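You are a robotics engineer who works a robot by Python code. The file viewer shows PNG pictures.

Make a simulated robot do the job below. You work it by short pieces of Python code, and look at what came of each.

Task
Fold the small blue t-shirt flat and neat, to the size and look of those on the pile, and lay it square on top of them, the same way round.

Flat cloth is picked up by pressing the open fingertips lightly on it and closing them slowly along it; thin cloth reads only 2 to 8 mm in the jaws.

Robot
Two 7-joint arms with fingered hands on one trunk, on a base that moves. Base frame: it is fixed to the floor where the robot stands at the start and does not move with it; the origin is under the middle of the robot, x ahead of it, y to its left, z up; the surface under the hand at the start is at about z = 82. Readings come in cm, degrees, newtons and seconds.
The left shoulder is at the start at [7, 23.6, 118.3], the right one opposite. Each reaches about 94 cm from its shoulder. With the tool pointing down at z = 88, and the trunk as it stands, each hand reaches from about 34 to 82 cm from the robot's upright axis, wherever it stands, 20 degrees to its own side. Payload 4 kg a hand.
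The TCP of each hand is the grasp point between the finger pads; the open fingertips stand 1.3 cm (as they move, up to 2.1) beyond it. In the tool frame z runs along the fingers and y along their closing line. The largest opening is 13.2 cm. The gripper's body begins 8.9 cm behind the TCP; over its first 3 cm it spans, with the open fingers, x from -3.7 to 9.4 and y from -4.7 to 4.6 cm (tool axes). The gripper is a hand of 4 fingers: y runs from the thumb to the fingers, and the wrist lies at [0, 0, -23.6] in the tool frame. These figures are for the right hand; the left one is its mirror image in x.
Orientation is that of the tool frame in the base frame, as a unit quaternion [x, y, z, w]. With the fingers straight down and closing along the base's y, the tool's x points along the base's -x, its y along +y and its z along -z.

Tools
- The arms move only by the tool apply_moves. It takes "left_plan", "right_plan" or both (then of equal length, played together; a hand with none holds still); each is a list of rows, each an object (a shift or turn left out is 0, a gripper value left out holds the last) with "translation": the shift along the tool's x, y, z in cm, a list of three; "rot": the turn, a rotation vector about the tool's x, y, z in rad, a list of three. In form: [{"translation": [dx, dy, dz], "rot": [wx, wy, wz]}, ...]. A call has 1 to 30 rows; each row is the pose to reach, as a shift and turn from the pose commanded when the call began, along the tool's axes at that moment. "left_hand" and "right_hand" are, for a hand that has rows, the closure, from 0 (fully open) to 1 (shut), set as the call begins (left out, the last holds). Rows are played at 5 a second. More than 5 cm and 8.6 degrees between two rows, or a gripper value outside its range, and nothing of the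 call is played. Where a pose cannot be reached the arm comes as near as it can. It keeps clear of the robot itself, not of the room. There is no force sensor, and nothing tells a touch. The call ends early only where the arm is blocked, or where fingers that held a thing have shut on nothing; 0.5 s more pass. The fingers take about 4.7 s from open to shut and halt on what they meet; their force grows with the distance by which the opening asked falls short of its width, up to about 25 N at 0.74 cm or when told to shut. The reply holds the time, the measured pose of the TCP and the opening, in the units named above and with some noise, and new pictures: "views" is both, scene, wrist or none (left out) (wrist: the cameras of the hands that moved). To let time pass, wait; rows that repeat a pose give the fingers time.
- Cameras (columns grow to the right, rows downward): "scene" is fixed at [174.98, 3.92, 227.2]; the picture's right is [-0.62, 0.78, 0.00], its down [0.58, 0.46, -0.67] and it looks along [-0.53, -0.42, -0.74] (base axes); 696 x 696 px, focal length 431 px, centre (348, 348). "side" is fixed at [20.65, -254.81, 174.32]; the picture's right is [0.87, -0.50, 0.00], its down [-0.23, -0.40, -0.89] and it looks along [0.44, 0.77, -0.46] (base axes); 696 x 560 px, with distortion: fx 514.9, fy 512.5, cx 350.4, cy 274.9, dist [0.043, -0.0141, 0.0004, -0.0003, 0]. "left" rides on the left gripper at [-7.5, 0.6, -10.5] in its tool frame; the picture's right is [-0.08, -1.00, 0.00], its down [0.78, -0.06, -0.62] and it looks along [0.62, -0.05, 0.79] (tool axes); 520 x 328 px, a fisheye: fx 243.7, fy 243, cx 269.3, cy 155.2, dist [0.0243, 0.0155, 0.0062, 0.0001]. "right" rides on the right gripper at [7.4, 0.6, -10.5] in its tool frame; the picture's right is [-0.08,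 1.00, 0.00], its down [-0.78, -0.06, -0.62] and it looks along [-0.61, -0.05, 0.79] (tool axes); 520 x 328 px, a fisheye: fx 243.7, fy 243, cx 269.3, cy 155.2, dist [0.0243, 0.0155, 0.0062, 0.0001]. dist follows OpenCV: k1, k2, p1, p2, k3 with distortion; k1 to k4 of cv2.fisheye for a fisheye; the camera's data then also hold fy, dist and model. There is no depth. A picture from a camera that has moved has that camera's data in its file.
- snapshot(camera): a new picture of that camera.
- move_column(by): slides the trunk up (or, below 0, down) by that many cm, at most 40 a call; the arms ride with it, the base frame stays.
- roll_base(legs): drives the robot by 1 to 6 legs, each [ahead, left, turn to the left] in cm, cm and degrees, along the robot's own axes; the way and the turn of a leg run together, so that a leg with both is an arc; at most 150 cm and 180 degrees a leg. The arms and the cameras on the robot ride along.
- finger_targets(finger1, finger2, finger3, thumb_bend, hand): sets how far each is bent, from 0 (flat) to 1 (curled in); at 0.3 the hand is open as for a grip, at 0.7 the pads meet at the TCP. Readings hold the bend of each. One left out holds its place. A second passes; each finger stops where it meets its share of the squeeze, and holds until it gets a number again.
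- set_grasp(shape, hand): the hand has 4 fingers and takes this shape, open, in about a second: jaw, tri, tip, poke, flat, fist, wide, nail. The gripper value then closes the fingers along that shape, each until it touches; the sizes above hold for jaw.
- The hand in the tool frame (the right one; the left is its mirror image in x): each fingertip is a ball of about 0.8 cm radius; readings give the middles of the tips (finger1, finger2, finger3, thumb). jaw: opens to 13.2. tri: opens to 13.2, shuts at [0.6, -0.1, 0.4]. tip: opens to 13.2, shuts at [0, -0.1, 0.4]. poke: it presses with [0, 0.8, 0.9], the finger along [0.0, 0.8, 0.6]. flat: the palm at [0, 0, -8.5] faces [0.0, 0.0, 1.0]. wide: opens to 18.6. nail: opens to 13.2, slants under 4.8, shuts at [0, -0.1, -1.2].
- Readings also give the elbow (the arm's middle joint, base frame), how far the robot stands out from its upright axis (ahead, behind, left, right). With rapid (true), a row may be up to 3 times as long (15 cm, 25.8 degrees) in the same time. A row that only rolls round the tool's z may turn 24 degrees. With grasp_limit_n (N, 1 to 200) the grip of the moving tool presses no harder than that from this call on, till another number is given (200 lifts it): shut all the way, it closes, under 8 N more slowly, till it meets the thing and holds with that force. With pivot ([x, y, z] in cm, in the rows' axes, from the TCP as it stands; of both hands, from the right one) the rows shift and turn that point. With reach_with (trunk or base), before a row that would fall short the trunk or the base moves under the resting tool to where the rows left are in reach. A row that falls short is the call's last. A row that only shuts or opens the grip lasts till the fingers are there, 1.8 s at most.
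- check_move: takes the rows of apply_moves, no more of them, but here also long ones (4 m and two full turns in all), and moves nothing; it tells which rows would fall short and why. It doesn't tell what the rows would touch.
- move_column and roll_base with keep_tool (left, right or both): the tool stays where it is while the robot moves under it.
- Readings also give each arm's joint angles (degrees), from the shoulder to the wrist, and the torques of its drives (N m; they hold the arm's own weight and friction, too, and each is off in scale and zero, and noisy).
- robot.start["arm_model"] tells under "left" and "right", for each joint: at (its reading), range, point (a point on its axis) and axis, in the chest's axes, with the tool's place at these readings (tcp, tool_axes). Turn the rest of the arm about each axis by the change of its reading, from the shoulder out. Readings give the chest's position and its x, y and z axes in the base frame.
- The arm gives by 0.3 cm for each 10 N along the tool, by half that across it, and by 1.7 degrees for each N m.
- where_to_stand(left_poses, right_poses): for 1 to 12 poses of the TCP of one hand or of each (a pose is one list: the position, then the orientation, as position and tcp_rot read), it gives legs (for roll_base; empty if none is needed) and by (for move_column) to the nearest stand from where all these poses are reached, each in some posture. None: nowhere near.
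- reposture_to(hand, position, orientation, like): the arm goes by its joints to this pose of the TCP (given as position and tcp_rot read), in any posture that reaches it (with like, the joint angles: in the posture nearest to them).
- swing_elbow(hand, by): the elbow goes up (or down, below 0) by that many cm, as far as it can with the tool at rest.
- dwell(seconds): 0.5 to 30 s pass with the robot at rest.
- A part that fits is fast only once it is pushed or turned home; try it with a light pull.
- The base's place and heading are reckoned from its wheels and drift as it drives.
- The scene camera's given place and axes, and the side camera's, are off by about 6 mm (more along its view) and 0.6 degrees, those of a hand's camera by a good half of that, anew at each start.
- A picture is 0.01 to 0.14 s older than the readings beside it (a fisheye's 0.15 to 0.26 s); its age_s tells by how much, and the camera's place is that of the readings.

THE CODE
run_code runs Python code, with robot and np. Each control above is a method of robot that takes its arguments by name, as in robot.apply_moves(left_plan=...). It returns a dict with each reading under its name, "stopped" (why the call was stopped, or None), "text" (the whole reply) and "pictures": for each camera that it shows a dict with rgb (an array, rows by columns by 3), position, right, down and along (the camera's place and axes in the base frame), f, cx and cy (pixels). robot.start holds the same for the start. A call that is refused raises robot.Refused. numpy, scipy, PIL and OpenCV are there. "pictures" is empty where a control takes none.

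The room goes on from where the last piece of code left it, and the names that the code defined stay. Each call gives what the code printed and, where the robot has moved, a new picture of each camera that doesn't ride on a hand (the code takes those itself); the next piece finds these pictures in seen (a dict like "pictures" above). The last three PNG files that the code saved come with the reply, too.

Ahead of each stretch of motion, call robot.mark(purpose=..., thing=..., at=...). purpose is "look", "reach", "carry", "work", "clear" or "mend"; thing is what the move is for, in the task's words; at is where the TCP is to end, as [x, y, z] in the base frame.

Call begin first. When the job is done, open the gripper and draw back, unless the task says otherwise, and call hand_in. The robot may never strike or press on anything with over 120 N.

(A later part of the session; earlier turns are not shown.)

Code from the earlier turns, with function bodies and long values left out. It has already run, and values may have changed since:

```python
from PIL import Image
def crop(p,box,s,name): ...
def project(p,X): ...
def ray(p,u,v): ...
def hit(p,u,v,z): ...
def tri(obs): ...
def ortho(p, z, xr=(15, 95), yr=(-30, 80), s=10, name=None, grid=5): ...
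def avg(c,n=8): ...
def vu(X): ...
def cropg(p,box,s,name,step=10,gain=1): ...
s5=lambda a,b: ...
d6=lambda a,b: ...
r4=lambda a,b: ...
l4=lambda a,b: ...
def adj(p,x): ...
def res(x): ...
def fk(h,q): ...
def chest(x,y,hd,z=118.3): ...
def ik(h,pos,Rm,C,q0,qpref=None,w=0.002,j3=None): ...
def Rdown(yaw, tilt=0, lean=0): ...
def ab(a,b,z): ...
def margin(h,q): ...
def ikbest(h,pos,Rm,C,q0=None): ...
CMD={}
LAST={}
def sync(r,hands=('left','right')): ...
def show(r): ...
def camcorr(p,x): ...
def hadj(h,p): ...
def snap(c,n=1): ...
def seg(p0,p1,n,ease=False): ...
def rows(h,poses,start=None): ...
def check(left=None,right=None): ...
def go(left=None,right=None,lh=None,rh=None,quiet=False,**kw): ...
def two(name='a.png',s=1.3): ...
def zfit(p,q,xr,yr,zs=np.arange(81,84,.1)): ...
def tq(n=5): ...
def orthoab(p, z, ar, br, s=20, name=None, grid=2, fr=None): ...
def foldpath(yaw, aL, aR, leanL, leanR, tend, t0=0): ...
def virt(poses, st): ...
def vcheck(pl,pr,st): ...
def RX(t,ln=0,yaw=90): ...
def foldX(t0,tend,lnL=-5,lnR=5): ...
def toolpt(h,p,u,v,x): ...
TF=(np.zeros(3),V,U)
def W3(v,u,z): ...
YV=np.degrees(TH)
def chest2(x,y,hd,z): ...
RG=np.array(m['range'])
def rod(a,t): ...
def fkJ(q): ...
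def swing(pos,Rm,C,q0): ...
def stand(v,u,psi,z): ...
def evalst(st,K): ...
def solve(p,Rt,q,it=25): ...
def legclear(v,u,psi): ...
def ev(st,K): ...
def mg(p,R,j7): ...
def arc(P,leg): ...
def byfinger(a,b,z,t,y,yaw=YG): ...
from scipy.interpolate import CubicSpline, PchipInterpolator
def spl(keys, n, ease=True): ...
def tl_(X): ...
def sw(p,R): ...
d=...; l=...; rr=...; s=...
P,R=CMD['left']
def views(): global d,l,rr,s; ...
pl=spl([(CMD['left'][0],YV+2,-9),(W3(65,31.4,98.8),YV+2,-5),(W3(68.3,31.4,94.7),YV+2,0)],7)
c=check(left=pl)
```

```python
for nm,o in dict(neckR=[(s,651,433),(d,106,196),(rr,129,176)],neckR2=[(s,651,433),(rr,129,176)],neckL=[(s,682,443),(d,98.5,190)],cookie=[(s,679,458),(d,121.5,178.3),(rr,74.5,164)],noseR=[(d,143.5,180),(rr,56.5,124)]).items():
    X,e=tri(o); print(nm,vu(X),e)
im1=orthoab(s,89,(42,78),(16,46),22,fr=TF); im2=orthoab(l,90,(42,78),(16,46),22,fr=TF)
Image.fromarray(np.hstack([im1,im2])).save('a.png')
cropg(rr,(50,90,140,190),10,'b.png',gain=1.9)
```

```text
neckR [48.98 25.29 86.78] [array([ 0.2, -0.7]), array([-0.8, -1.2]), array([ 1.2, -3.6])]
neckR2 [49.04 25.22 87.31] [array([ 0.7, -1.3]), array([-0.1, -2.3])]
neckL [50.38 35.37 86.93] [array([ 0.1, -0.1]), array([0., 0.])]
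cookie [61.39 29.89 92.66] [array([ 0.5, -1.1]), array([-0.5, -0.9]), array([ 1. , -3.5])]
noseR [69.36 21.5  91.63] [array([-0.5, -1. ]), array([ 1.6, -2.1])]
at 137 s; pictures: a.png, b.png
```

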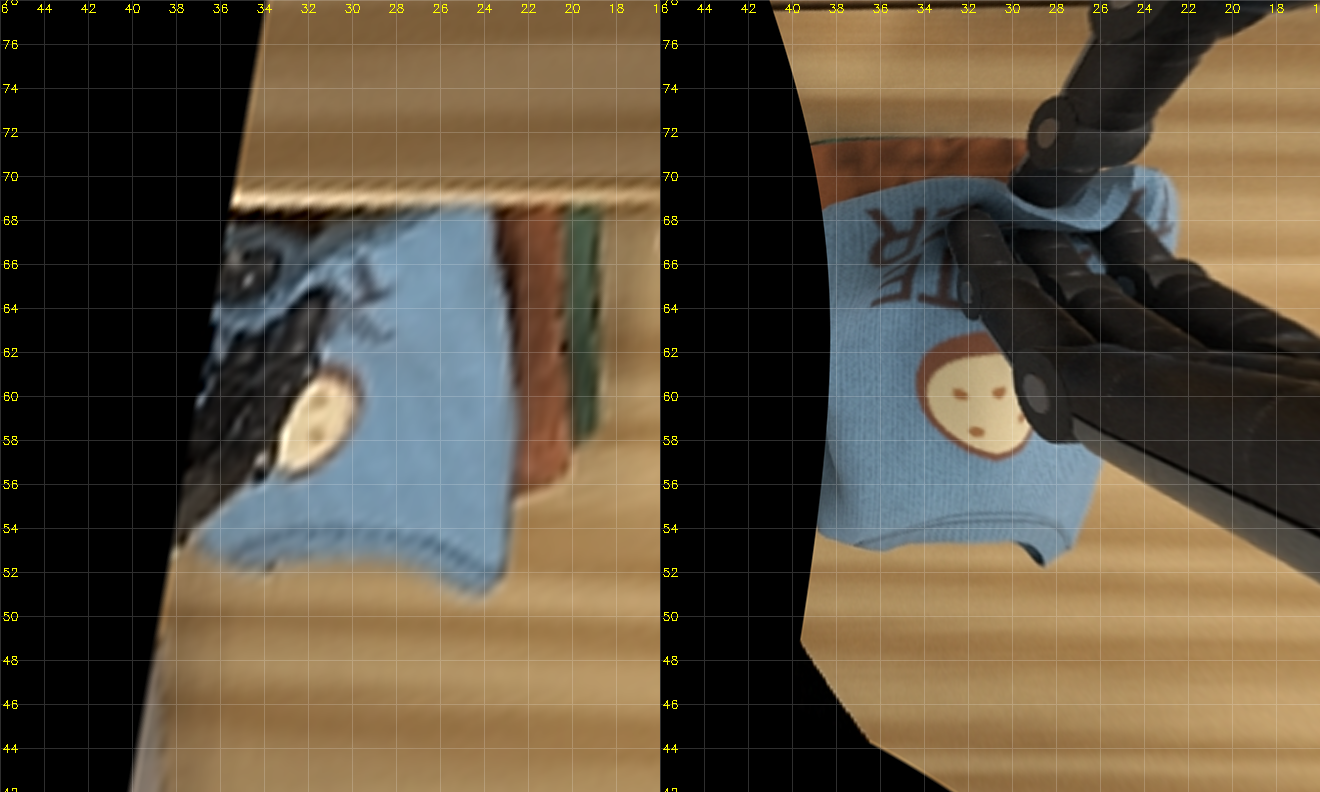

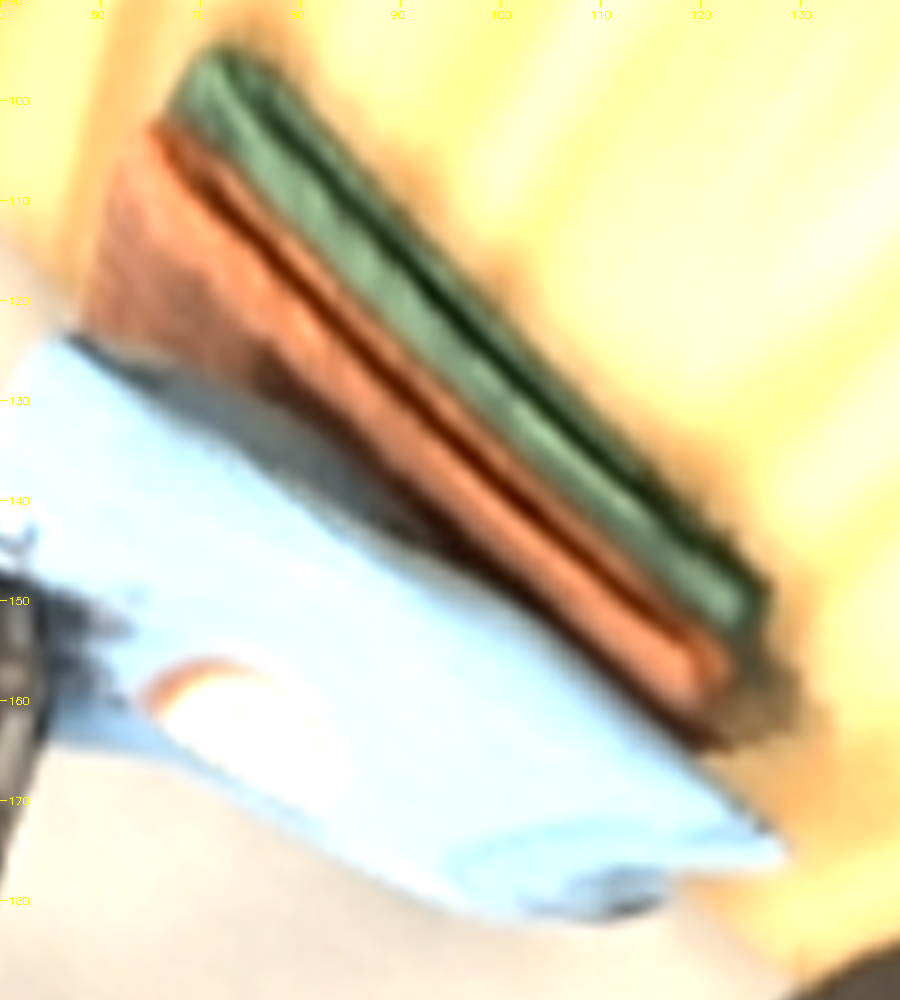

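```python
pl=spl([(CMD['left'][0],YV+2,0),(W3(70.2,31.8,92),YV+2,1),(W3(71.3,32,89.3),YV+2,2)],6)
c=check(left=pl)
if 'every row is in reach' in c['text']:
    r=go(left=pl,quiet=True); print(r['left_opening'],vu(np.array(r['left_elbow'])),r['left_joint angles'],r['chest position'])
    views()
```

```text
every row is in reach
left fingertips at the last pose, as now bent (base frame): [[54.8, 56.0, 89.0], [55.3, 53.8, 88.9], [56.5, 51.8, 89.0], [57.1, 54.5, 89.3]]
left err [-0.04 -0.    0.1 ] [ 0.14 -0.12 -0.  ]
0.37 [ 46.34  19.1  134.4 ] [41.6, 72.7, -89.8, 31.3, -47.2, 28.9, -79.8] [5.78, -14.47, 144.33]
at 140 s; pictures: scene, side, a.png, b.png, c.png
```

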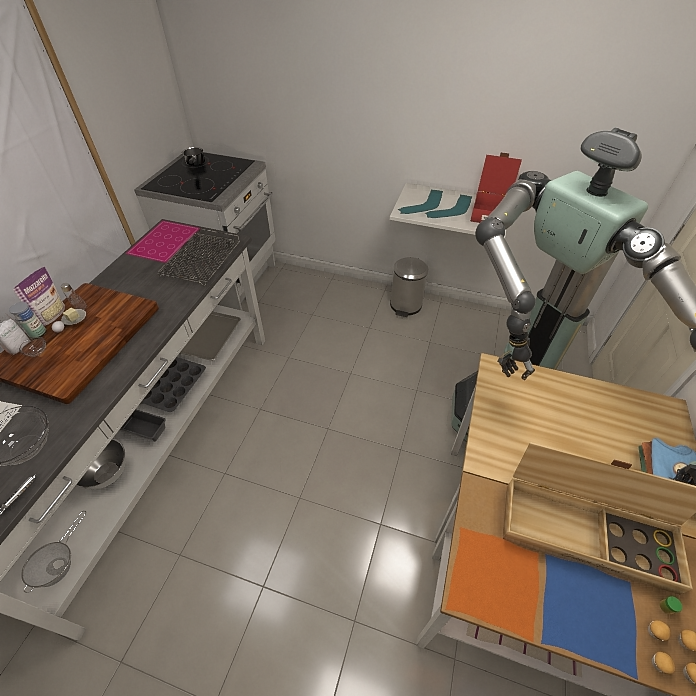

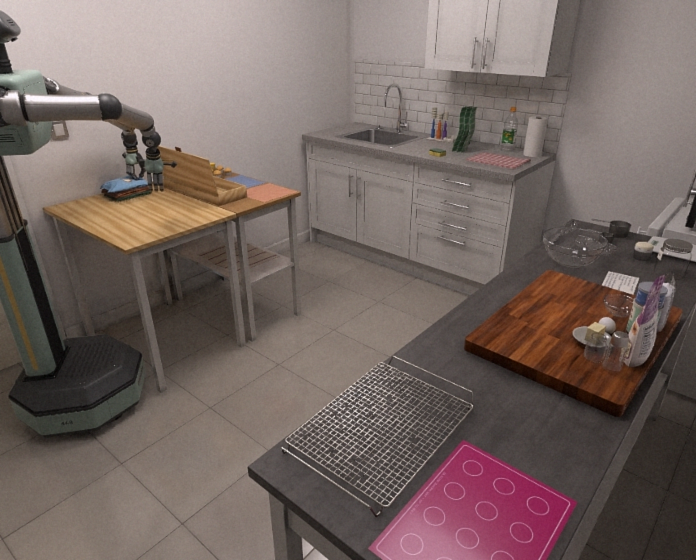

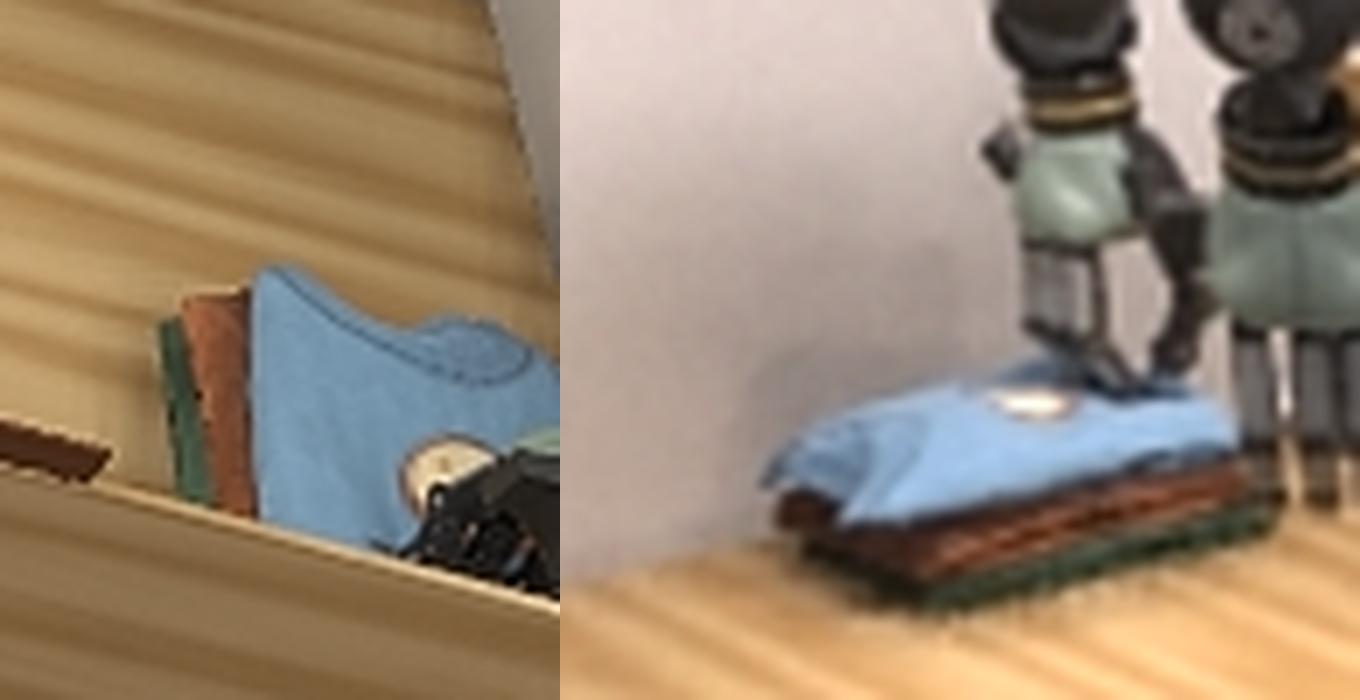

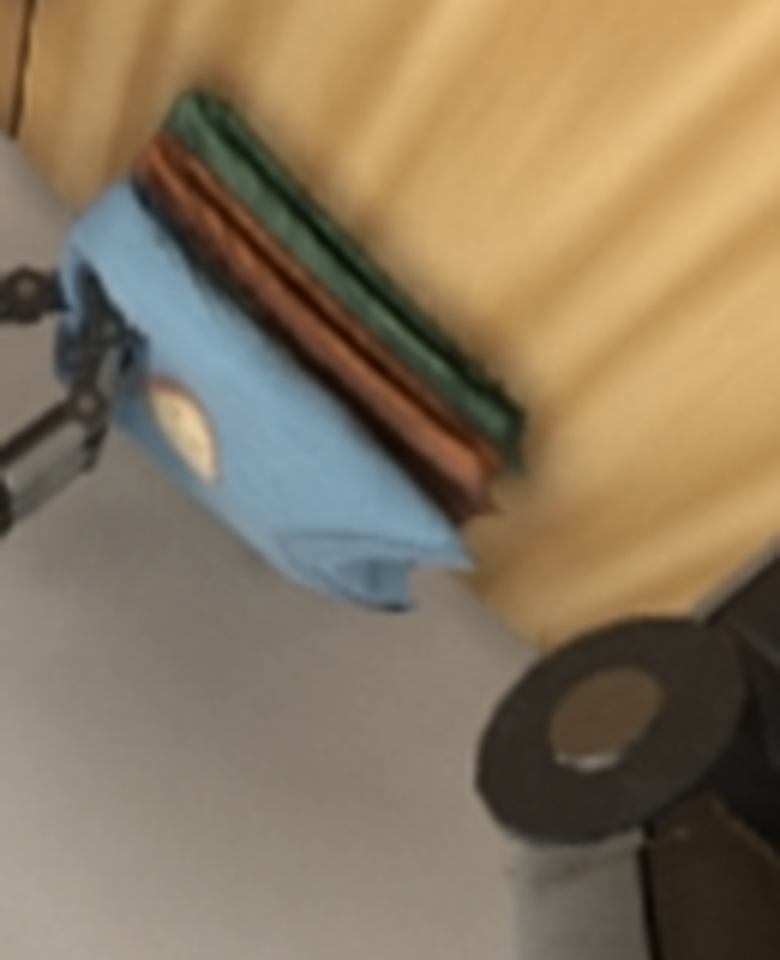

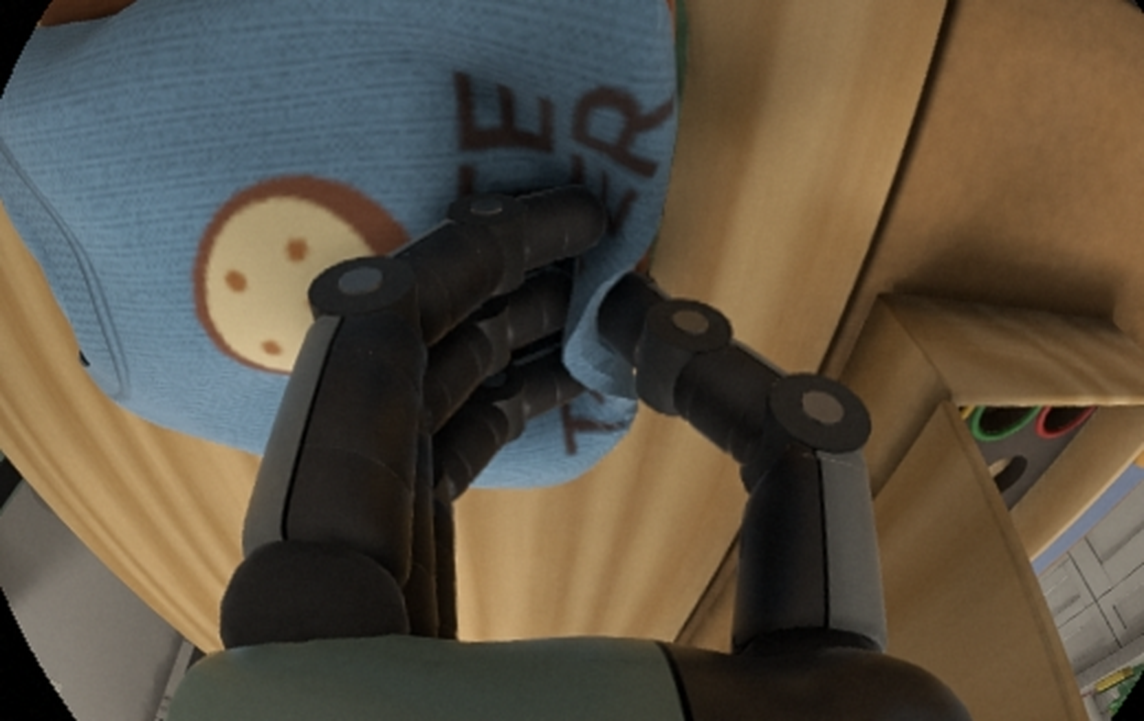

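```python
cropg(d,(95,165,155,205),18,'a.png',step=5,gain=1.3)
cropg(s,(630,425,696,485),14,'b.png',step=5)
cropg(rr,(40,90,140,190),9,'c.png',gain=1.3)
for nm,o in dict(neckR=[(s,654,438),(d,108,192),(rr,118.5,174)],neckR2=[(s,654,438),(d,108,192)],cookie=[(s,680,469),(d,127,180),(rr,70.5,152)],vneck=[(s,684,455),(d,117,182),(rr,87,169.5)]).items():
    X,e=tri(o); print(nm,vu(X),e)
```

```text
neckR [51.25 25.94 87.96] [array([ 1.6, -1.8]), array([ 0.3, -0.6]), array([ 1.5, -3.6])]
neckR2 [51.33 25.97 87.35] [array([ 0.8, -0.7]), array([0.6, 0.5])]
cookie [64.43 30.66 90.86] [array([ 0.5, -1.2]), array([-0.8, -0.9]), array([ 0.6, -4. ])]
vneck [58.7  32.16 90.94] [array([-1.4, -0.4]), array([-2.2, -1.3]), array([-0.8, -4.3])]
at 140 s; pictures: a.png, b.png, c.png
```

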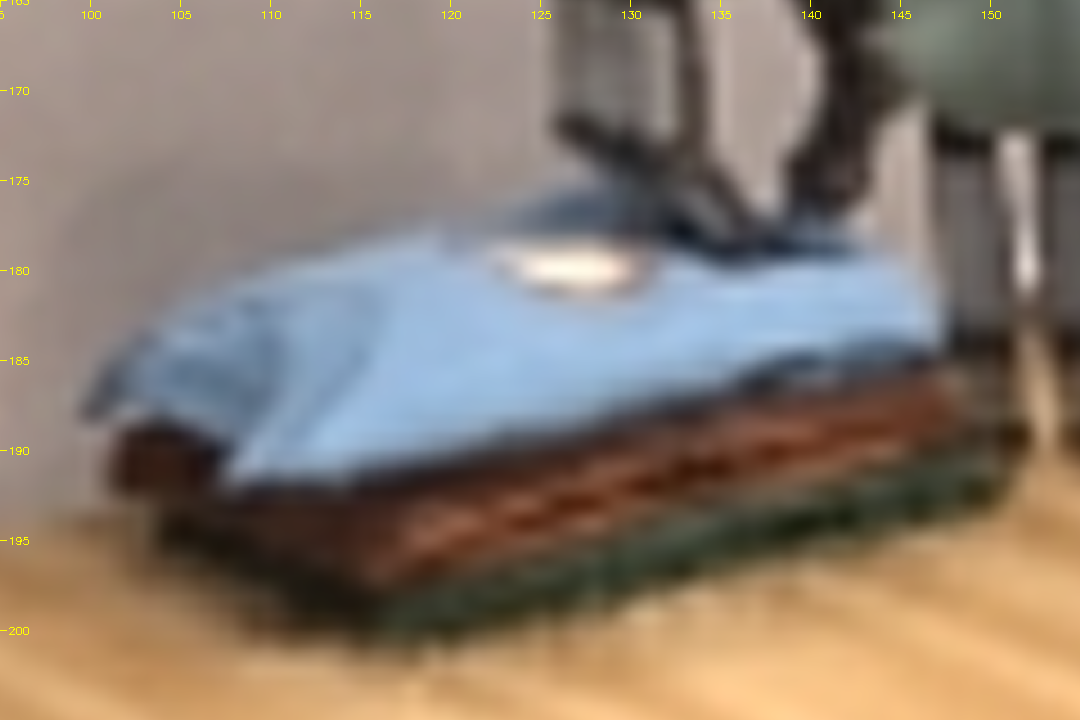

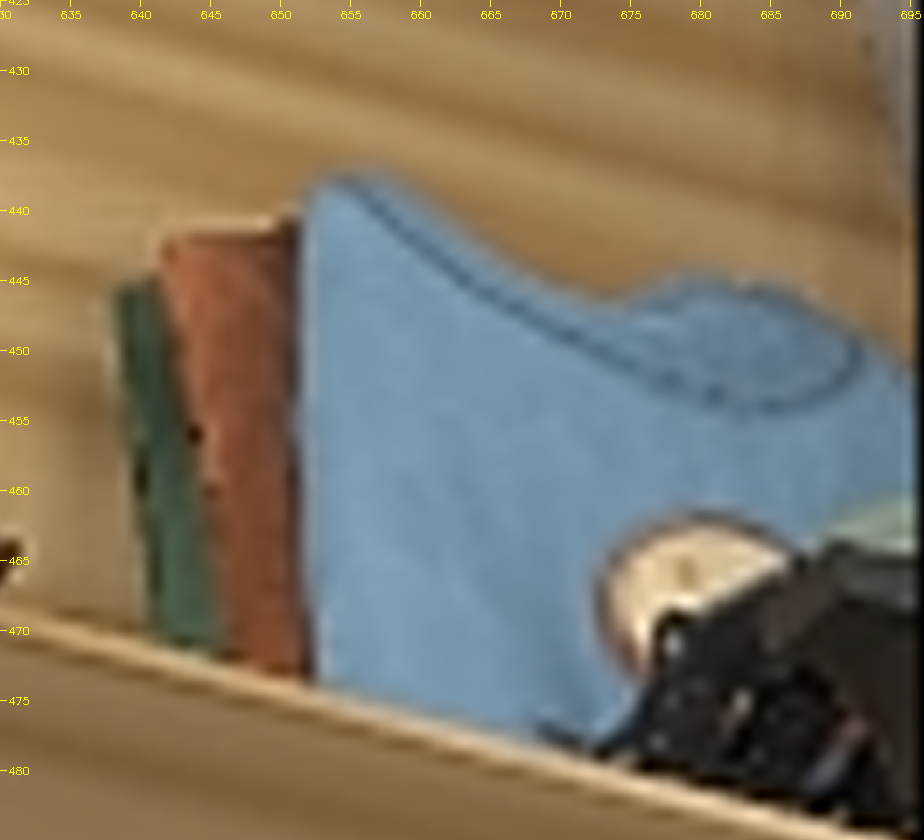

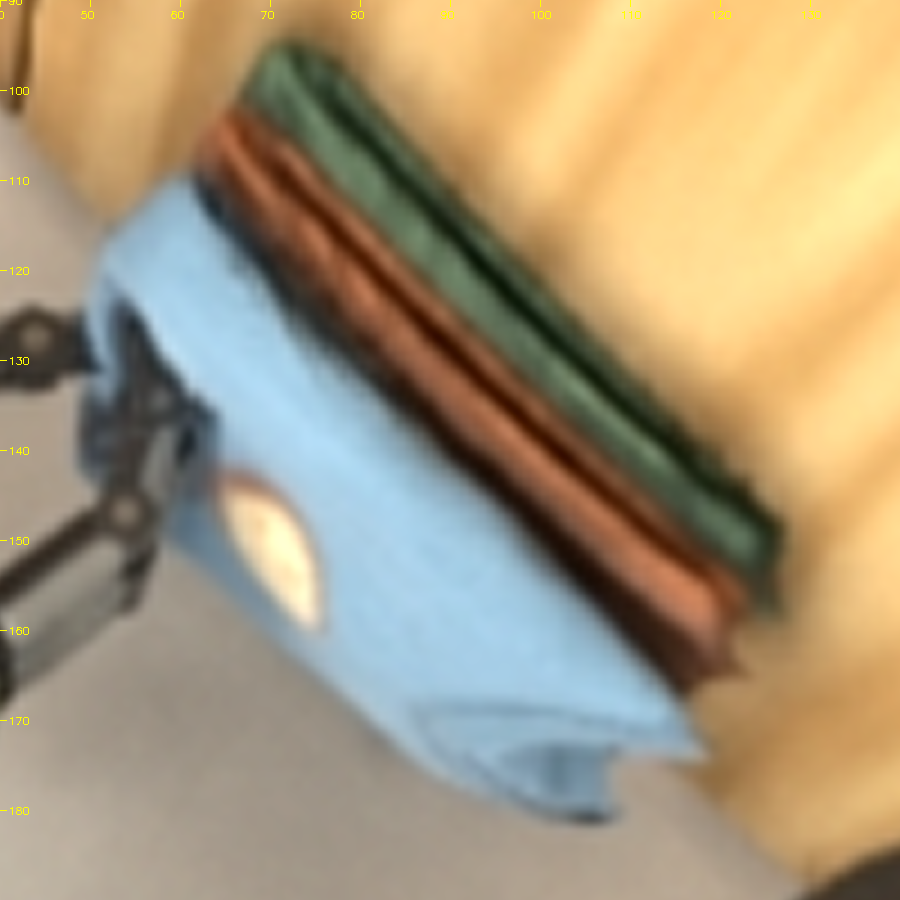

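```python
print(LAST['right_joint angles'], vu(np.array(LAST['right_position'])), vu(np.array(LAST['right_elbow'])))
camp=np.array([7.4,0.6,-10.5]); cama=np.array([-0.61,-0.05,0.79]); camd=np.array([-0.78,-0.06,-0.62]); camr=np.array([-0.08,1,0])
T=W3(54,30,87)
def chk1(h,pos,R):
    r=robot.check_move(**{h+'_plan':rows(h,seg(CMD[h],(pos,R),6))}); return r['text']
res=[]
for v,u in [(36,0),(36,6),(36,12),(40,6),(40,12),(32,6),(32,12)]:
    for yaw in (10,25,40):
        for t in (55,70):
            R=Rdown(YV+yaw,t); z=87.5 if t==55 else 88.5
            p=W3(v,u,z); C=p+R@camp; dv=R.T@(T-C); dv/=np.linalg.norm(dv)
            ax=np.degrees(np.arctan2(dv@camr,dv@cama)); ay=np.degrees(np.arctan2(dv@camd,dv@cama))
            tx=chk1('right',p,R)
            print(v,u,yaw,t,np.round(vu(C)),round(ax),round(ay),'OK' if 'every row is in reach' in tx else tx[:150].replace('\n',' '))
```

```text
[88.7, -13.2, -112.8, 68.0, -53.3, 15.0, -98.5] [ 49.89 -27.06 102.24] [ 24.1  -50.17 142.4 ]
36 0 10 55 [28. -9. 93.] -13 11 right hand would fall short: row 5, 6 (row 5: the arm would meet the robot's body; short by 0.6 cm and 1.0 degrees; no clear posture reaches the last 
36 0 10 70 [27. -9. 92.] -5 8 right hand would fall short: row 5, 6 (row 5: the arm would meet the robot's body; short by 1.6 cm and 4.0 degrees; the last pose is in reach with the
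36 0 25 55 [ 31. -10.  93.] -18 1 right hand would fall short: row 6 (row 6: the arm would meet the robot's body; short by 2.4 cm and 4.0 degrees; the last pose is in reach with the tr
36 0 25 70 [ 30. -11.  92.] -8 -3 right hand would fall short: row 6 (row 6: the arm would meet the robot's body; short by 0.8 cm and 2.0 degrees; another posture of the arm reaches th
36 0 40 55 [ 34. -11.  93.] -23 -10 OK
36 0 40 70 [ 33. -12.  92.] -11 -13 OK
36 6 10 55 [28. -3. 93.] -15 7 right hand would fall short: row 5, 6 (row 5: the arm would meet the robot's body; short by 4.9 cm and 8.0 degrees; no clear posture reaches the last 
36 6 10 70 [27. -3. 92.] -6 3 right hand would fall short: row 5, 6 (row 5: the arm would meet the robot's body; short by 4.9 cm and 9.0 degrees; no clear posture reaches the last 
36 6 25 55 [31. -4. 93.] -19 -3 right hand would fall short: row 5, 6 (row 5: the arm would meet the robot's body; short by 1.6 cm and 2.0 degrees; no clear posture reaches the last 
36 6 25 70 [30. -5. 92.] -9 -7 right hand would fall short: row 5, 6 (row 5: the arm would meet the robot's body; short by 0.9 cm and 2.0 degrees; the last pose is in reach with the
36 6 40 55 [34. -5. 93.] -23 -14 right hand would fall short: row 6 (row 6: the arm would meet the robot's body; short by 4.9 cm and 6.0 degrees; the last pose is in reach with the tr
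36 6 40 70 [33. -6. 92.] -12 -17 right hand would fall short: row 6 (row 6: the arm would meet the robot's body; short by 3.9 cm and 6.0 degrees; the last pose is in reach with the tr
36 12 10 55 [28.  3. 93.] -16 1 right hand would fall short: row 4, 5, 6 (row 4: the arm would meet the robot's body; short by 3.2 cm and 5.0 degrees; no clear posture reaches the la
36 12 10 70 [27.  3. 92.] -7 -2 right hand would fall short: row 4, 5, 6 (row 4: the arm would meet the robot's body; short by 1.7 cm and 3.0 degrees; no clear posture reaches the la
36 12 25 55 [31.  2. 93.] -20 -9 right hand would fall short: row 4, 5, 6 (row 4: the arm would meet the robot's body; short by 0.3 cm and 0.0 degrees; no clear posture reaches the la
36 12 25 70 [30.  1. 92.] -9 -12 right hand would fall short: row 5, 6 (row 5: the arm would meet the robot's body; short by 5.6 cm and 8.0 degrees; no clear posture reaches the last 
36 12 40 55 [34.  1. 93.] -24 -20 right hand would fall short: row 5, 6 (row 5: the arm would meet the robot's body; short by 5.2 cm and 6.0 degrees; no clear posture reaches the last 
36 12 40 70 [33. -0. 92.] -12 -22 right hand would fall short: row 5, 6 (row 5: the arm would meet the robot's body; short by 2.4 cm and 3.0 degrees; no clear posture reaches the last 
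40 6 10 55 [32. -3. 93.] -12 11 right hand would fall short: row 5, 6 (row 5: the arm would meet the robot's body; short by 5.6 cm and 9.0 degrees; no clear posture reaches the last 
40 6 10 70 [31. -3. 92.] -4 8 right hand would fall short: row 5, 6 (row 5: the arm would meet the robot's body; short by 5.0 cm and 10.0 degrees; no clear posture reaches the last
40 6 25 55 [35. -4. 93.] -17 1 right hand would fall short: row 5, 6 (row 5: the arm would meet the robot's body; short by 2.6 cm and 4.0 degrees; no clear posture reaches the last 
40 6 25 70 [34. -5. 92.] -7 -2 right hand would fall short: row 5, 6 (row 5: the arm would meet the robot's body; short by 1.6 cm and 3.0 degrees; no clear posture reaches the last 
40 6 40 55 [38. -5. 93.] -21 -9 right hand would fall short: row 6 (row 6: the arm would meet the robot's body; short by 6.3 cm and 8.0 degrees; the last pose is in reach with the tr
40 6 40 70 [37. -6. 92.] -10 -12 right hand would fall short: row 6 (row 6: the arm would meet the robot's body; short by 4.9 cm and 8.0 degrees; the last pose is in reach with the tr
40 12 10 55 [32.  3. 93.] -13 5 right hand would fall short: row 4, 5, 6 (row 4: the arm would meet the robot's body; short by 4.5 cm and 6.0 degrees; no clear posture reaches the la
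40 12 10 70 [31.  3. 92.] -5 2 right hand would fall short: row 4, 5, 6 (row 4: the arm would meet the robot's body; short by 2.1 cm and 4.0 degrees; no clear posture reaches the la
40 12 25 55 [35.  2. 93.] -17 -4 right hand would fall short: row 4, 5, 6 (row 4: the arm would meet the robot's body; short by 1.8 cm and 2.0 degrees; no clear posture reaches the la
40 12 25 70 [34.  1. 92.] -8 -7 right hand would fall short: row 5, 6 (row 5: the arm would meet the robot's body; short by 6.2 cm and 9.0 degrees; no clear posture reaches the last 
40 12 40 55 [38.  1. 93.] -21 -14 right hand would fall short: row 5, 6 (row 5: the arm would meet the robot's body; short by 7.0 cm and 7.0 degrees; no clear posture reaches the last 
40 12 40 70 [37. -0. 92.] -10 -17 right hand would fall short: row 5, 6 (row 5: the arm would meet the robot's body; short by 3.9 cm and 5.0 degrees; no clear posture reaches the last 
32 6 10 55 [24. -3. 93.] -17 3 right hand would fall short: row 5, 6 (row 5: the arm would meet the robot's body; short by 4.8 cm and 7.0 degrees; no clear posture reaches the last 
32 6 10 70 [23. -3. 92.] -7 0 right hand would fall short: row 5, 6 (row 5: the arm would meet the robot's body; short by 5.4 cm and 10.0 degrees; no clear posture reaches the last
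32 6 25 55 [27. -4. 93.] -21 -8 right hand would fall short: row 5, 6 (row 5: the arm would meet the robot's body; short by 1.0 cm and 1.0 degrees; the last pose is in reach with the
32 6 25 70 [26. -5. 92.] -10 -11 right hand would fall short: row 5, 6 (row 5: the arm would meet the robot's body; short by 0.7 cm and 1.0 degrees; the last pose is in reach with the
32 6 40 55 [30. -5. 93.] -25 -19 right hand would fall short: row 6 (row 6: the arm would meet the robot's body; short by 3.8 cm and 4.0 degrees; the last pose is in reach with the tr
32 6 40 70 [29. -6. 92.] -13 -22 OK
32 12 10 55 [24.  3. 93.] -18 -3 right hand would fall short: row 4, 5, 6 (row 4: the arm would meet the robot's body; short by 1.8 cm and 2.0 degrees; no clear posture reaches the la
32 12 10 70 [23.  3. 92.] -8 -6 right hand would fall short: row 4, 5, 6 (row 4: the arm would meet the robot's body; short by 1.2 cm and 2.0 degrees; no clear posture reaches the la
32 12 25 55 [27.  2. 93.] -22 -13 right hand would fall short: row 5, 6 (row 5: the arm would meet the robot's body; short by 6.3 cm and 7.0 degrees; no clear posture reaches the last 
32 12 25 70 [26.  1. 92.] -11 -16 right hand would fall short: row 5, 6 (row 5: the arm would meet the robot's body; short by 5.1 cm and 7.0 degrees; no clear posture reaches the last 
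32 12 40 55 [30.  1. 93.] -26 -25 right hand would fall short: row 5, 6 (row 5: the arm would meet the robot's body; short by 3.3 cm and 3.0 degrees; the last pose is in reach with the
32 12 40 70 [29. -0. 92.] -14 -27 right hand would fall short: row 5, 6 (row 5: the arm would meet the robot's body; short by 1.4 cm and 2.0 degrees; the last pose is in reach with the
at 140 s; pictures: scene, side
```

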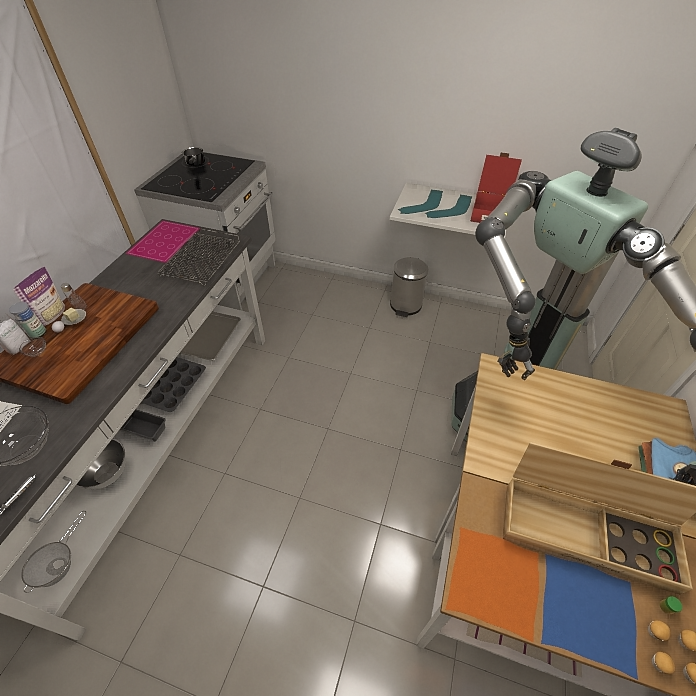

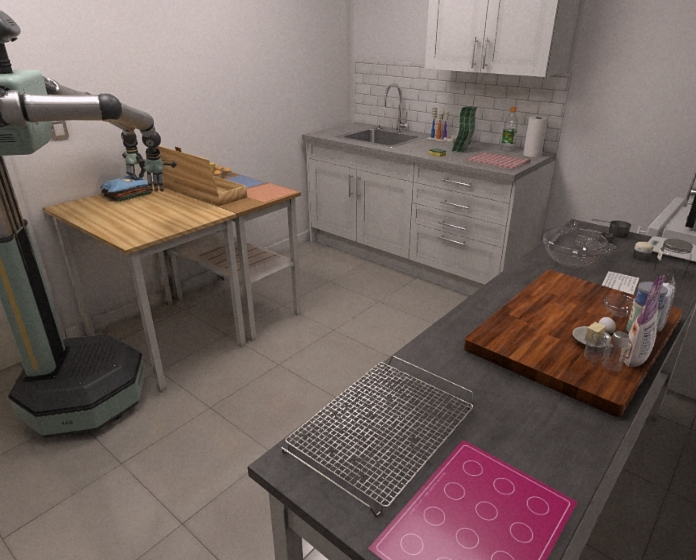

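```python
Cn=(np.array(LAST['chest axes']).T,np.array(LAST['chest position']))
def sw2(p,R,q0=None,Cn_=None):
    Rc,tc=Cn_ or Cn;pp=Rc.T@(p-tc);Rt=Rc.T@R
    q,ps,J,ok=solve(pp,Rt,np.array([100,45,-122,100,-65,0,20.]) if q0 is None else q0,80)
    if not ok: return 'no ik'
    out=[]
    for sg in(1,-1):
        qq=q.copy();JJ=J;p2=ps;prev=None
        for k in range(24):
            mg=np.minimum(qq-RG[:,0],RG[:,1]-qq).min()
            if mg>0: out.append((vu(Rc@p2[3]+tc)[1],mg,qq.copy(),vu(Rc@p2[3]+tc)))
            n=np.linalg.svd(JJ)[2][-1]
            n=n*(sg*np.sign(n[0]+1e-9) if prev is None else np.sign(n@prev));prev=n
            qq,p2,JJ,ok=solve(pp,Rt,qq+6*n,5)
            if not ok: break
    if not out: return 'limits'
    b=max(out,key=lambda x:x[1])
    return f"u {min(x[0] for x in out):.0f}..{max(x[0] for x in out):.0f} best mg {b[1]:.0f} elbow {np.round(b[3])} q {np.round(b[2])}"
for v,u,z in [(44,30,88),(46,28,88)]:
  for yaw in (90,105,120):
    for ln in (-30,-45):
        print(v,u,z,yaw,ln,sw2(W3(v,u,z),Rdown(YV+yaw,0,ln)))
```

```text
44 30 88 90 -30 limits
44 30 88 90 -45 limits
44 30 88 105 -30 u 28..28 best mg 18 elbow [ 40.  28. 142.] q [  20.   91. -129.  105.   44.  -33.   37.]
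44 30 88 105 -45 limits
44 30 88 120 -30 u 27..28 best mg 35 elbow [ 41.  27. 143.] q [   6.   93. -109.  109.   31.  -42.   54.]
44 30 88 120 -45 u 24..29 best mg 24 elbow [ 36.  29. 136.] q [-39.  79. -67. 104.  60. -54.  28.]
46 28 88 90 -30 u 28..28 best mg 19 elbow [ 40.  28. 142.] q [  19.   91. -128.  102.   46.  -25.   24.]
46 28 88 90 -45 limits
46 28 88 105 -30 u 27..28 best mg 33 elbow [ 40.  27. 143.] q [  10.   92. -114.  107.   38.  -35.   38.]
46 28 88 105 -45 limits
46 28 88 120 -30 u 27..29 best mg 34 elbow [ 41.  27. 143.] q [ -0.  93. -97. 110.  24. -43.  56.]
46 28 88 120 -45 u 24..29 best mg 28 elbow [ 37.  28. 136.] q [-34.  80. -67. 106.  56. -57.  29.]
at 140 s; pictures: none, as the robot has not moved
```

```python
def spl3(keys,n,ease=True):
    P=np.array([list(k[0])+list(k[1:]) for k in keys],float)
    dd=np.r_[0,np.cumsum(np.linalg.norm(np.diff(P*[1,1,1,.5,.5,.5],axis=0),axis=1))]
    f=PchipInterpolator(dd/dd[-1],P); out=[]
    for i in range(1,n+1):
        t=i/n
        if ease: t=0.6*t+0.4*(3*t*t-2*t**3)
        q=f(t); out.append((q[:3],Rdown(q[3],q[4],q[5])))
    return out
def ck(h,pl):
    t=robot.check_move(**{h+'_plan':rows(h,pl)})['text']; return 'OK' if 'every row is in reach' in t else t[:260].replace('\n',' ')
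caml=np.array([-7.5,0.6,-10.5]); cal=np.array([0.62,-0.05,0.79]); cdl=np.array([0.78,-0.06,-0.62]); crl=np.array([-0.08,-1,0])
for (v,u,z,yaw,t,ln) in [(45,30,87.5,90,0,-45),(45,30,87.5,90,0,-35),(45,28,87.5,105,0,-45),(45,26,87.5,115,0,-45),(44,27,88,25,55,0),(44,25,88,40,55,0),(45,27,88,60,30,-35),(45,27,88,75,15,-45)]:
    R=Rdown(YV+yaw,t,ln); p=W3(v,u,z); C=p+R@caml; dv=R.T@(T-C)
    pl=spl3([(CMD['left'][0],YV+2,2,0),(W3(72.5,31.5,90),YV+2,6,0),(W3(69,31,97),YV+5,5,0),(W3(55,30,98),YV+yaw*.5,t*.5,ln*.4),(p,YV+yaw,t,ln)],28)
    print((v,u,z,yaw,t,ln),np.round(vu(C),1),round(np.degrees(np.arctan2(dv@crl,dv@cal))),round(np.degrees(np.arctan2(dv@cdl,dv@cal))),ck('left',pl))
```

```text
(45, 30, 87.5, 90, 0, -45) [32.3 29.4 89.6] -1 0 OK
(45, 30, 87.5, 90, 0, -35) [32.8 29.4 91.8] -1 4 OK
(45, 28, 87.5, 105, 0, -45) [32.9 24.1 89.6] -2 0 OK
(45, 26, 87.5, 115, 0, -45) [33.7 20.1 89.6] -2 0 OK
(44, 27, 88, 25, 55, 0) [32.7 30.  93.5] 13 -13 OK
(44, 25, 88, 40, 55, 0) [32.3 25.  93.5] 13 -11 OK
(45, 27, 88, 60, 30, -35) [32.4 27.6 90.9] 9 -4 OK
(45, 27, 88, 75, 15, -45) [32.2 27.  89.8] 8 -3 OK
at 140 s; pictures: scene, side
```

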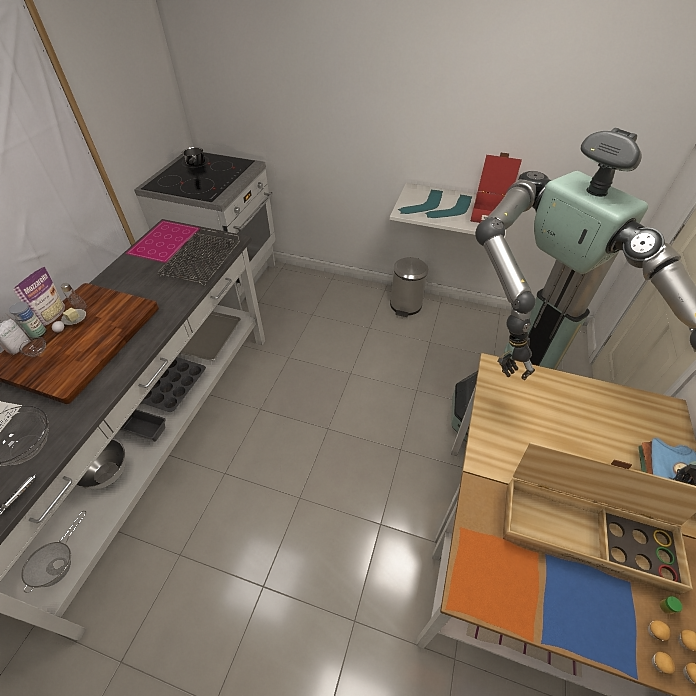

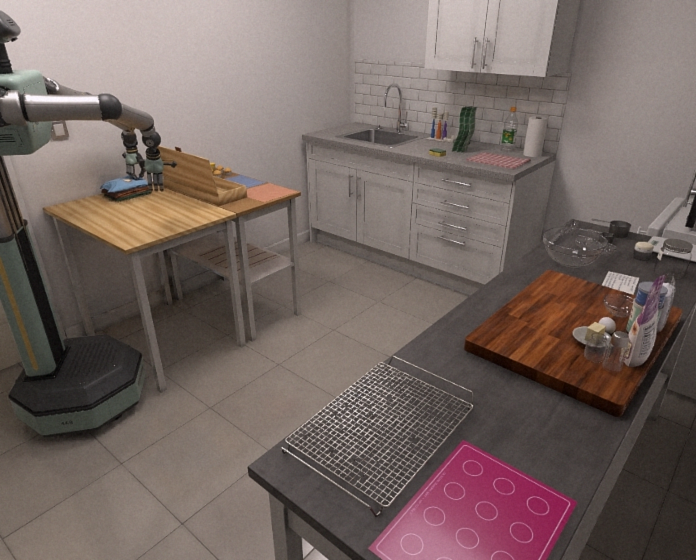

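```python
robot.mark(purpose='clear',thing='small blue t-shirt',at=list(W3(63,30.5,100)))
pl=[(W3(71.3+2.4*i/6,32,89.3-0.3*i/6),Rdown(YV+2,2+5*i/6)) for i in range(1,7)]
pl+=spl3([(pl[-1][0],YV+2,7,0),(W3(73.8,31.8,92),YV+2,7,0),(W3(71,31.2,97),YV+8,5,0),(W3(63,30.5,100),YV+35,2,-5)],10)
print(ck('left',pl))
if ck('left',pl)=='OK':
    r=go(left=pl,lh=0.62,quiet=True); print(r['left_opening'],vu(np.array(r['left_elbow'])),r['left_joint angles'],r['chest position'])
    views()
```

```text
OK
left err [-0.12 -0.    0.13] [-0.01 -0.26  0.01]
4.99 [ 36.48  29.21 148.41] [49.3, 105.9, -93.0, 81.9, -42.9, 16.9, -34.3] [5.7, -14.45, 144.29]
at 144 s; pictures: scene, side, a.png, b.png, c.png
```

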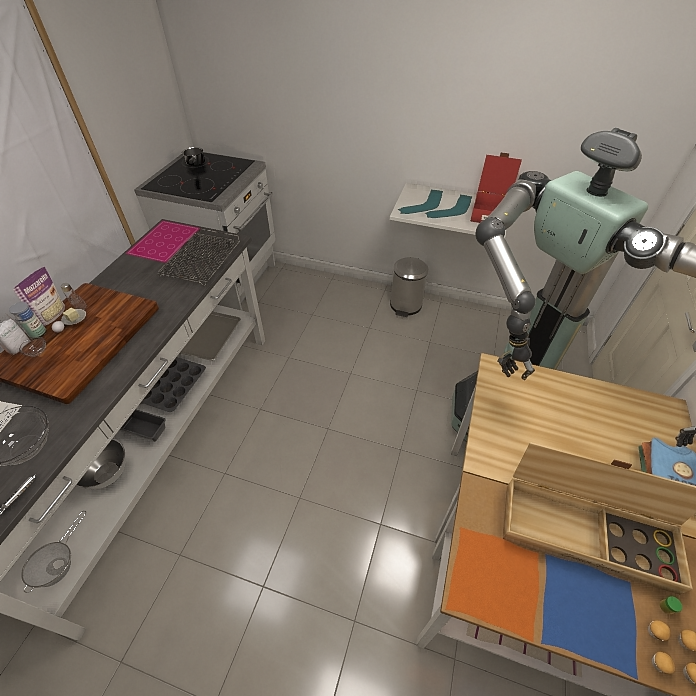

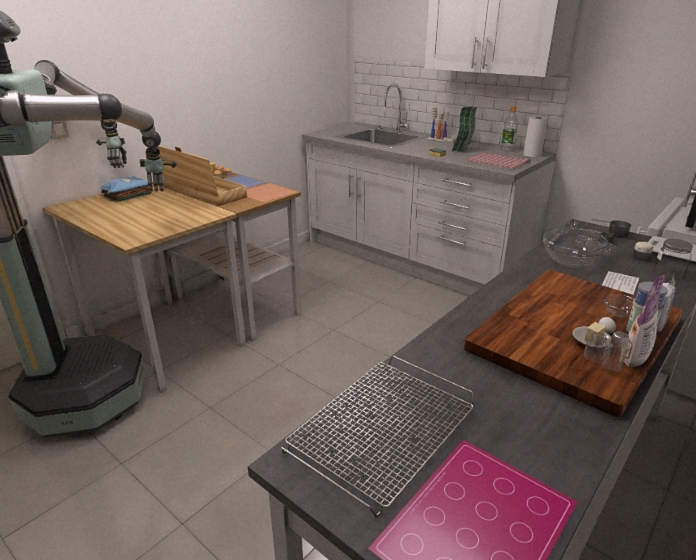

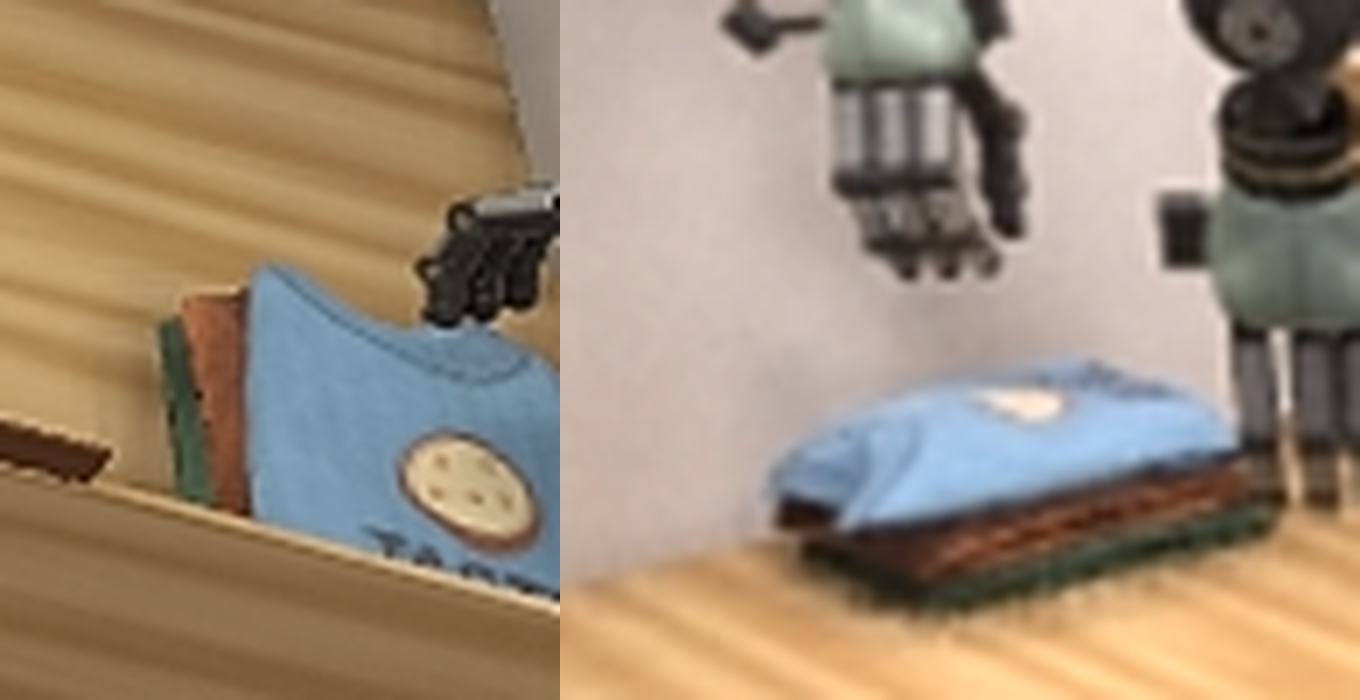

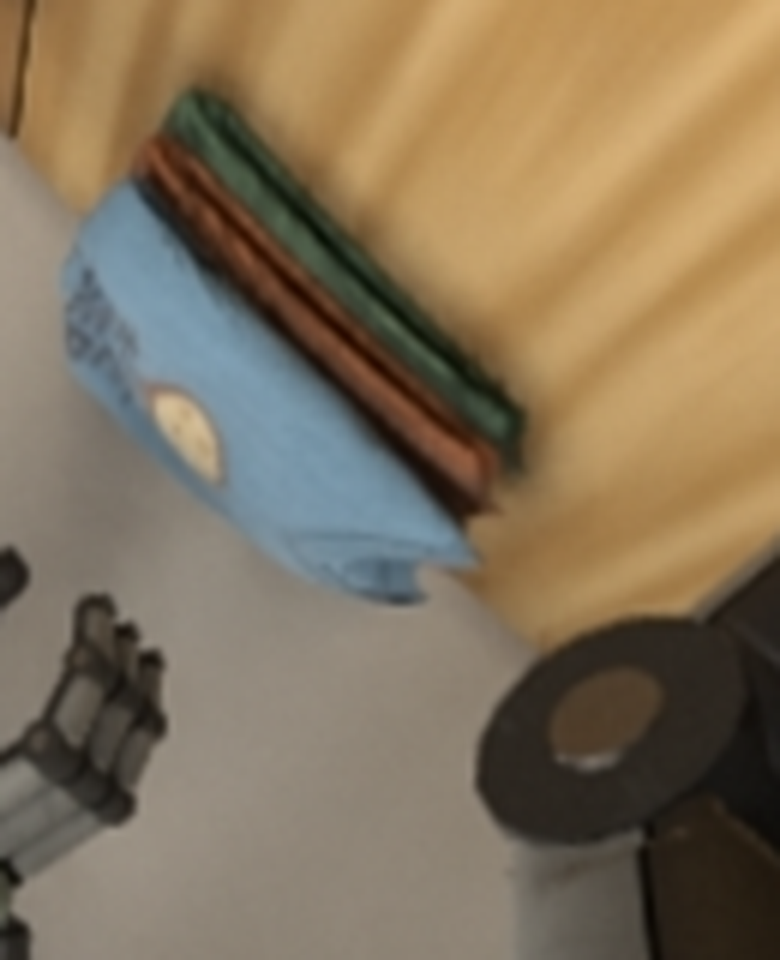

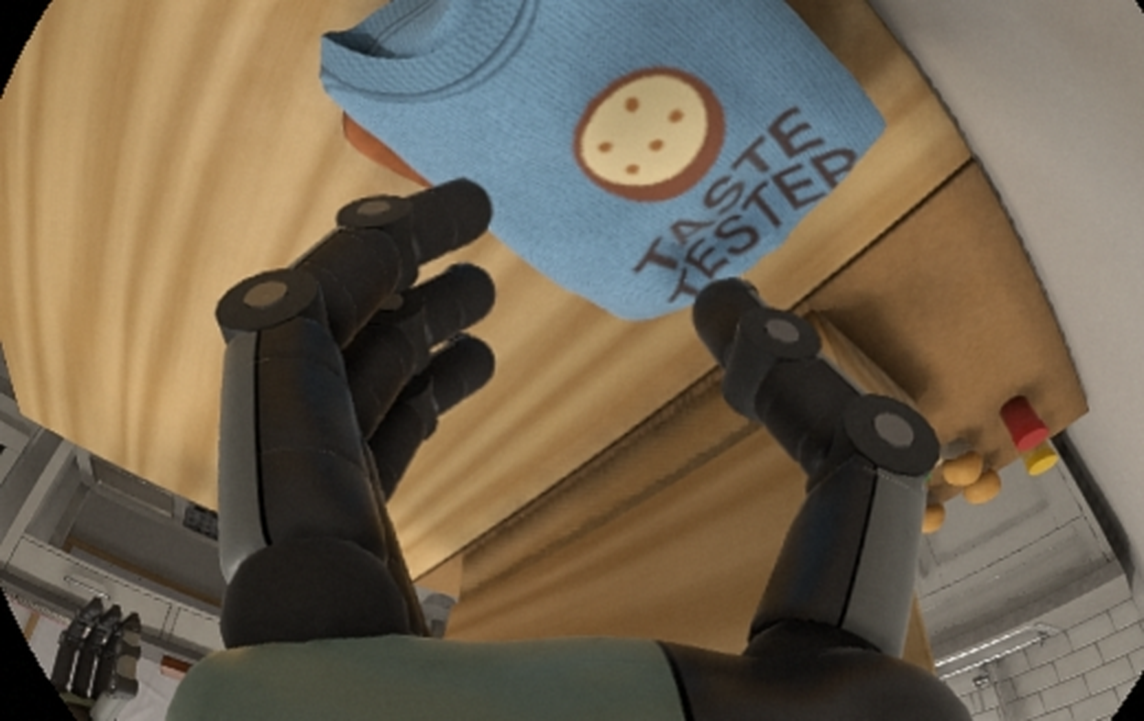

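```python
Ltop1=l
robot.mark(purpose='look',thing='small blue t-shirt',at=list(W3(45,29.5,87.5)))
pl=spl3([(CMD['left'][0],YV+35,2,-5),(W3(57,30,99.5),YV+62,0,-5),(W3(52.5,30,97.5),YV+86,0,-10)],9)
print(ck('left',pl))
r=go(left=pl,lh=0.15,quiet=True); print(r['left_opening'],vu(np.array(r['left_elbow'])))
Ltop2=snap('left',2); crop(Ltop2,(110,0,430,260),3.5,'a.png')
pl=spl3([(CMD['left'][0],YV+86,0,-10),(W3(47,29.8,93),YV+90,0,-28),(W3(45,29.5,87.5),YV+90,0,-45)],9)
print(ck('left',pl))
r=go(left=pl,quiet=True); print(r['left_opening'],vu(np.array(r['left_elbow'])))
Llow=snap('left',4); p=dict(Llow); p['rgb']=np.clip(255*(Llow['rgb']/255.)**0.7,0,255).astype(np.uint8)
im=Image.fromarray(p['rgb']).crop((140,70,400,230)).rotate(180).resize((1560,960),Image.LANCZOS); im.save('b.png')
```

```text
OK
left err [-0.05 -0.07  0.09] [ 0.26 -0.04 -0.1 ]
11.34 [ 28.38  32.1  150.3 ]
OK
left err [-0.09 -0.01  0.19] [0.31 0.05 0.01]
11.34 [ 34.93  29.02 135.48]
at 152 s; pictures: scene, side, a.png, b.png
```

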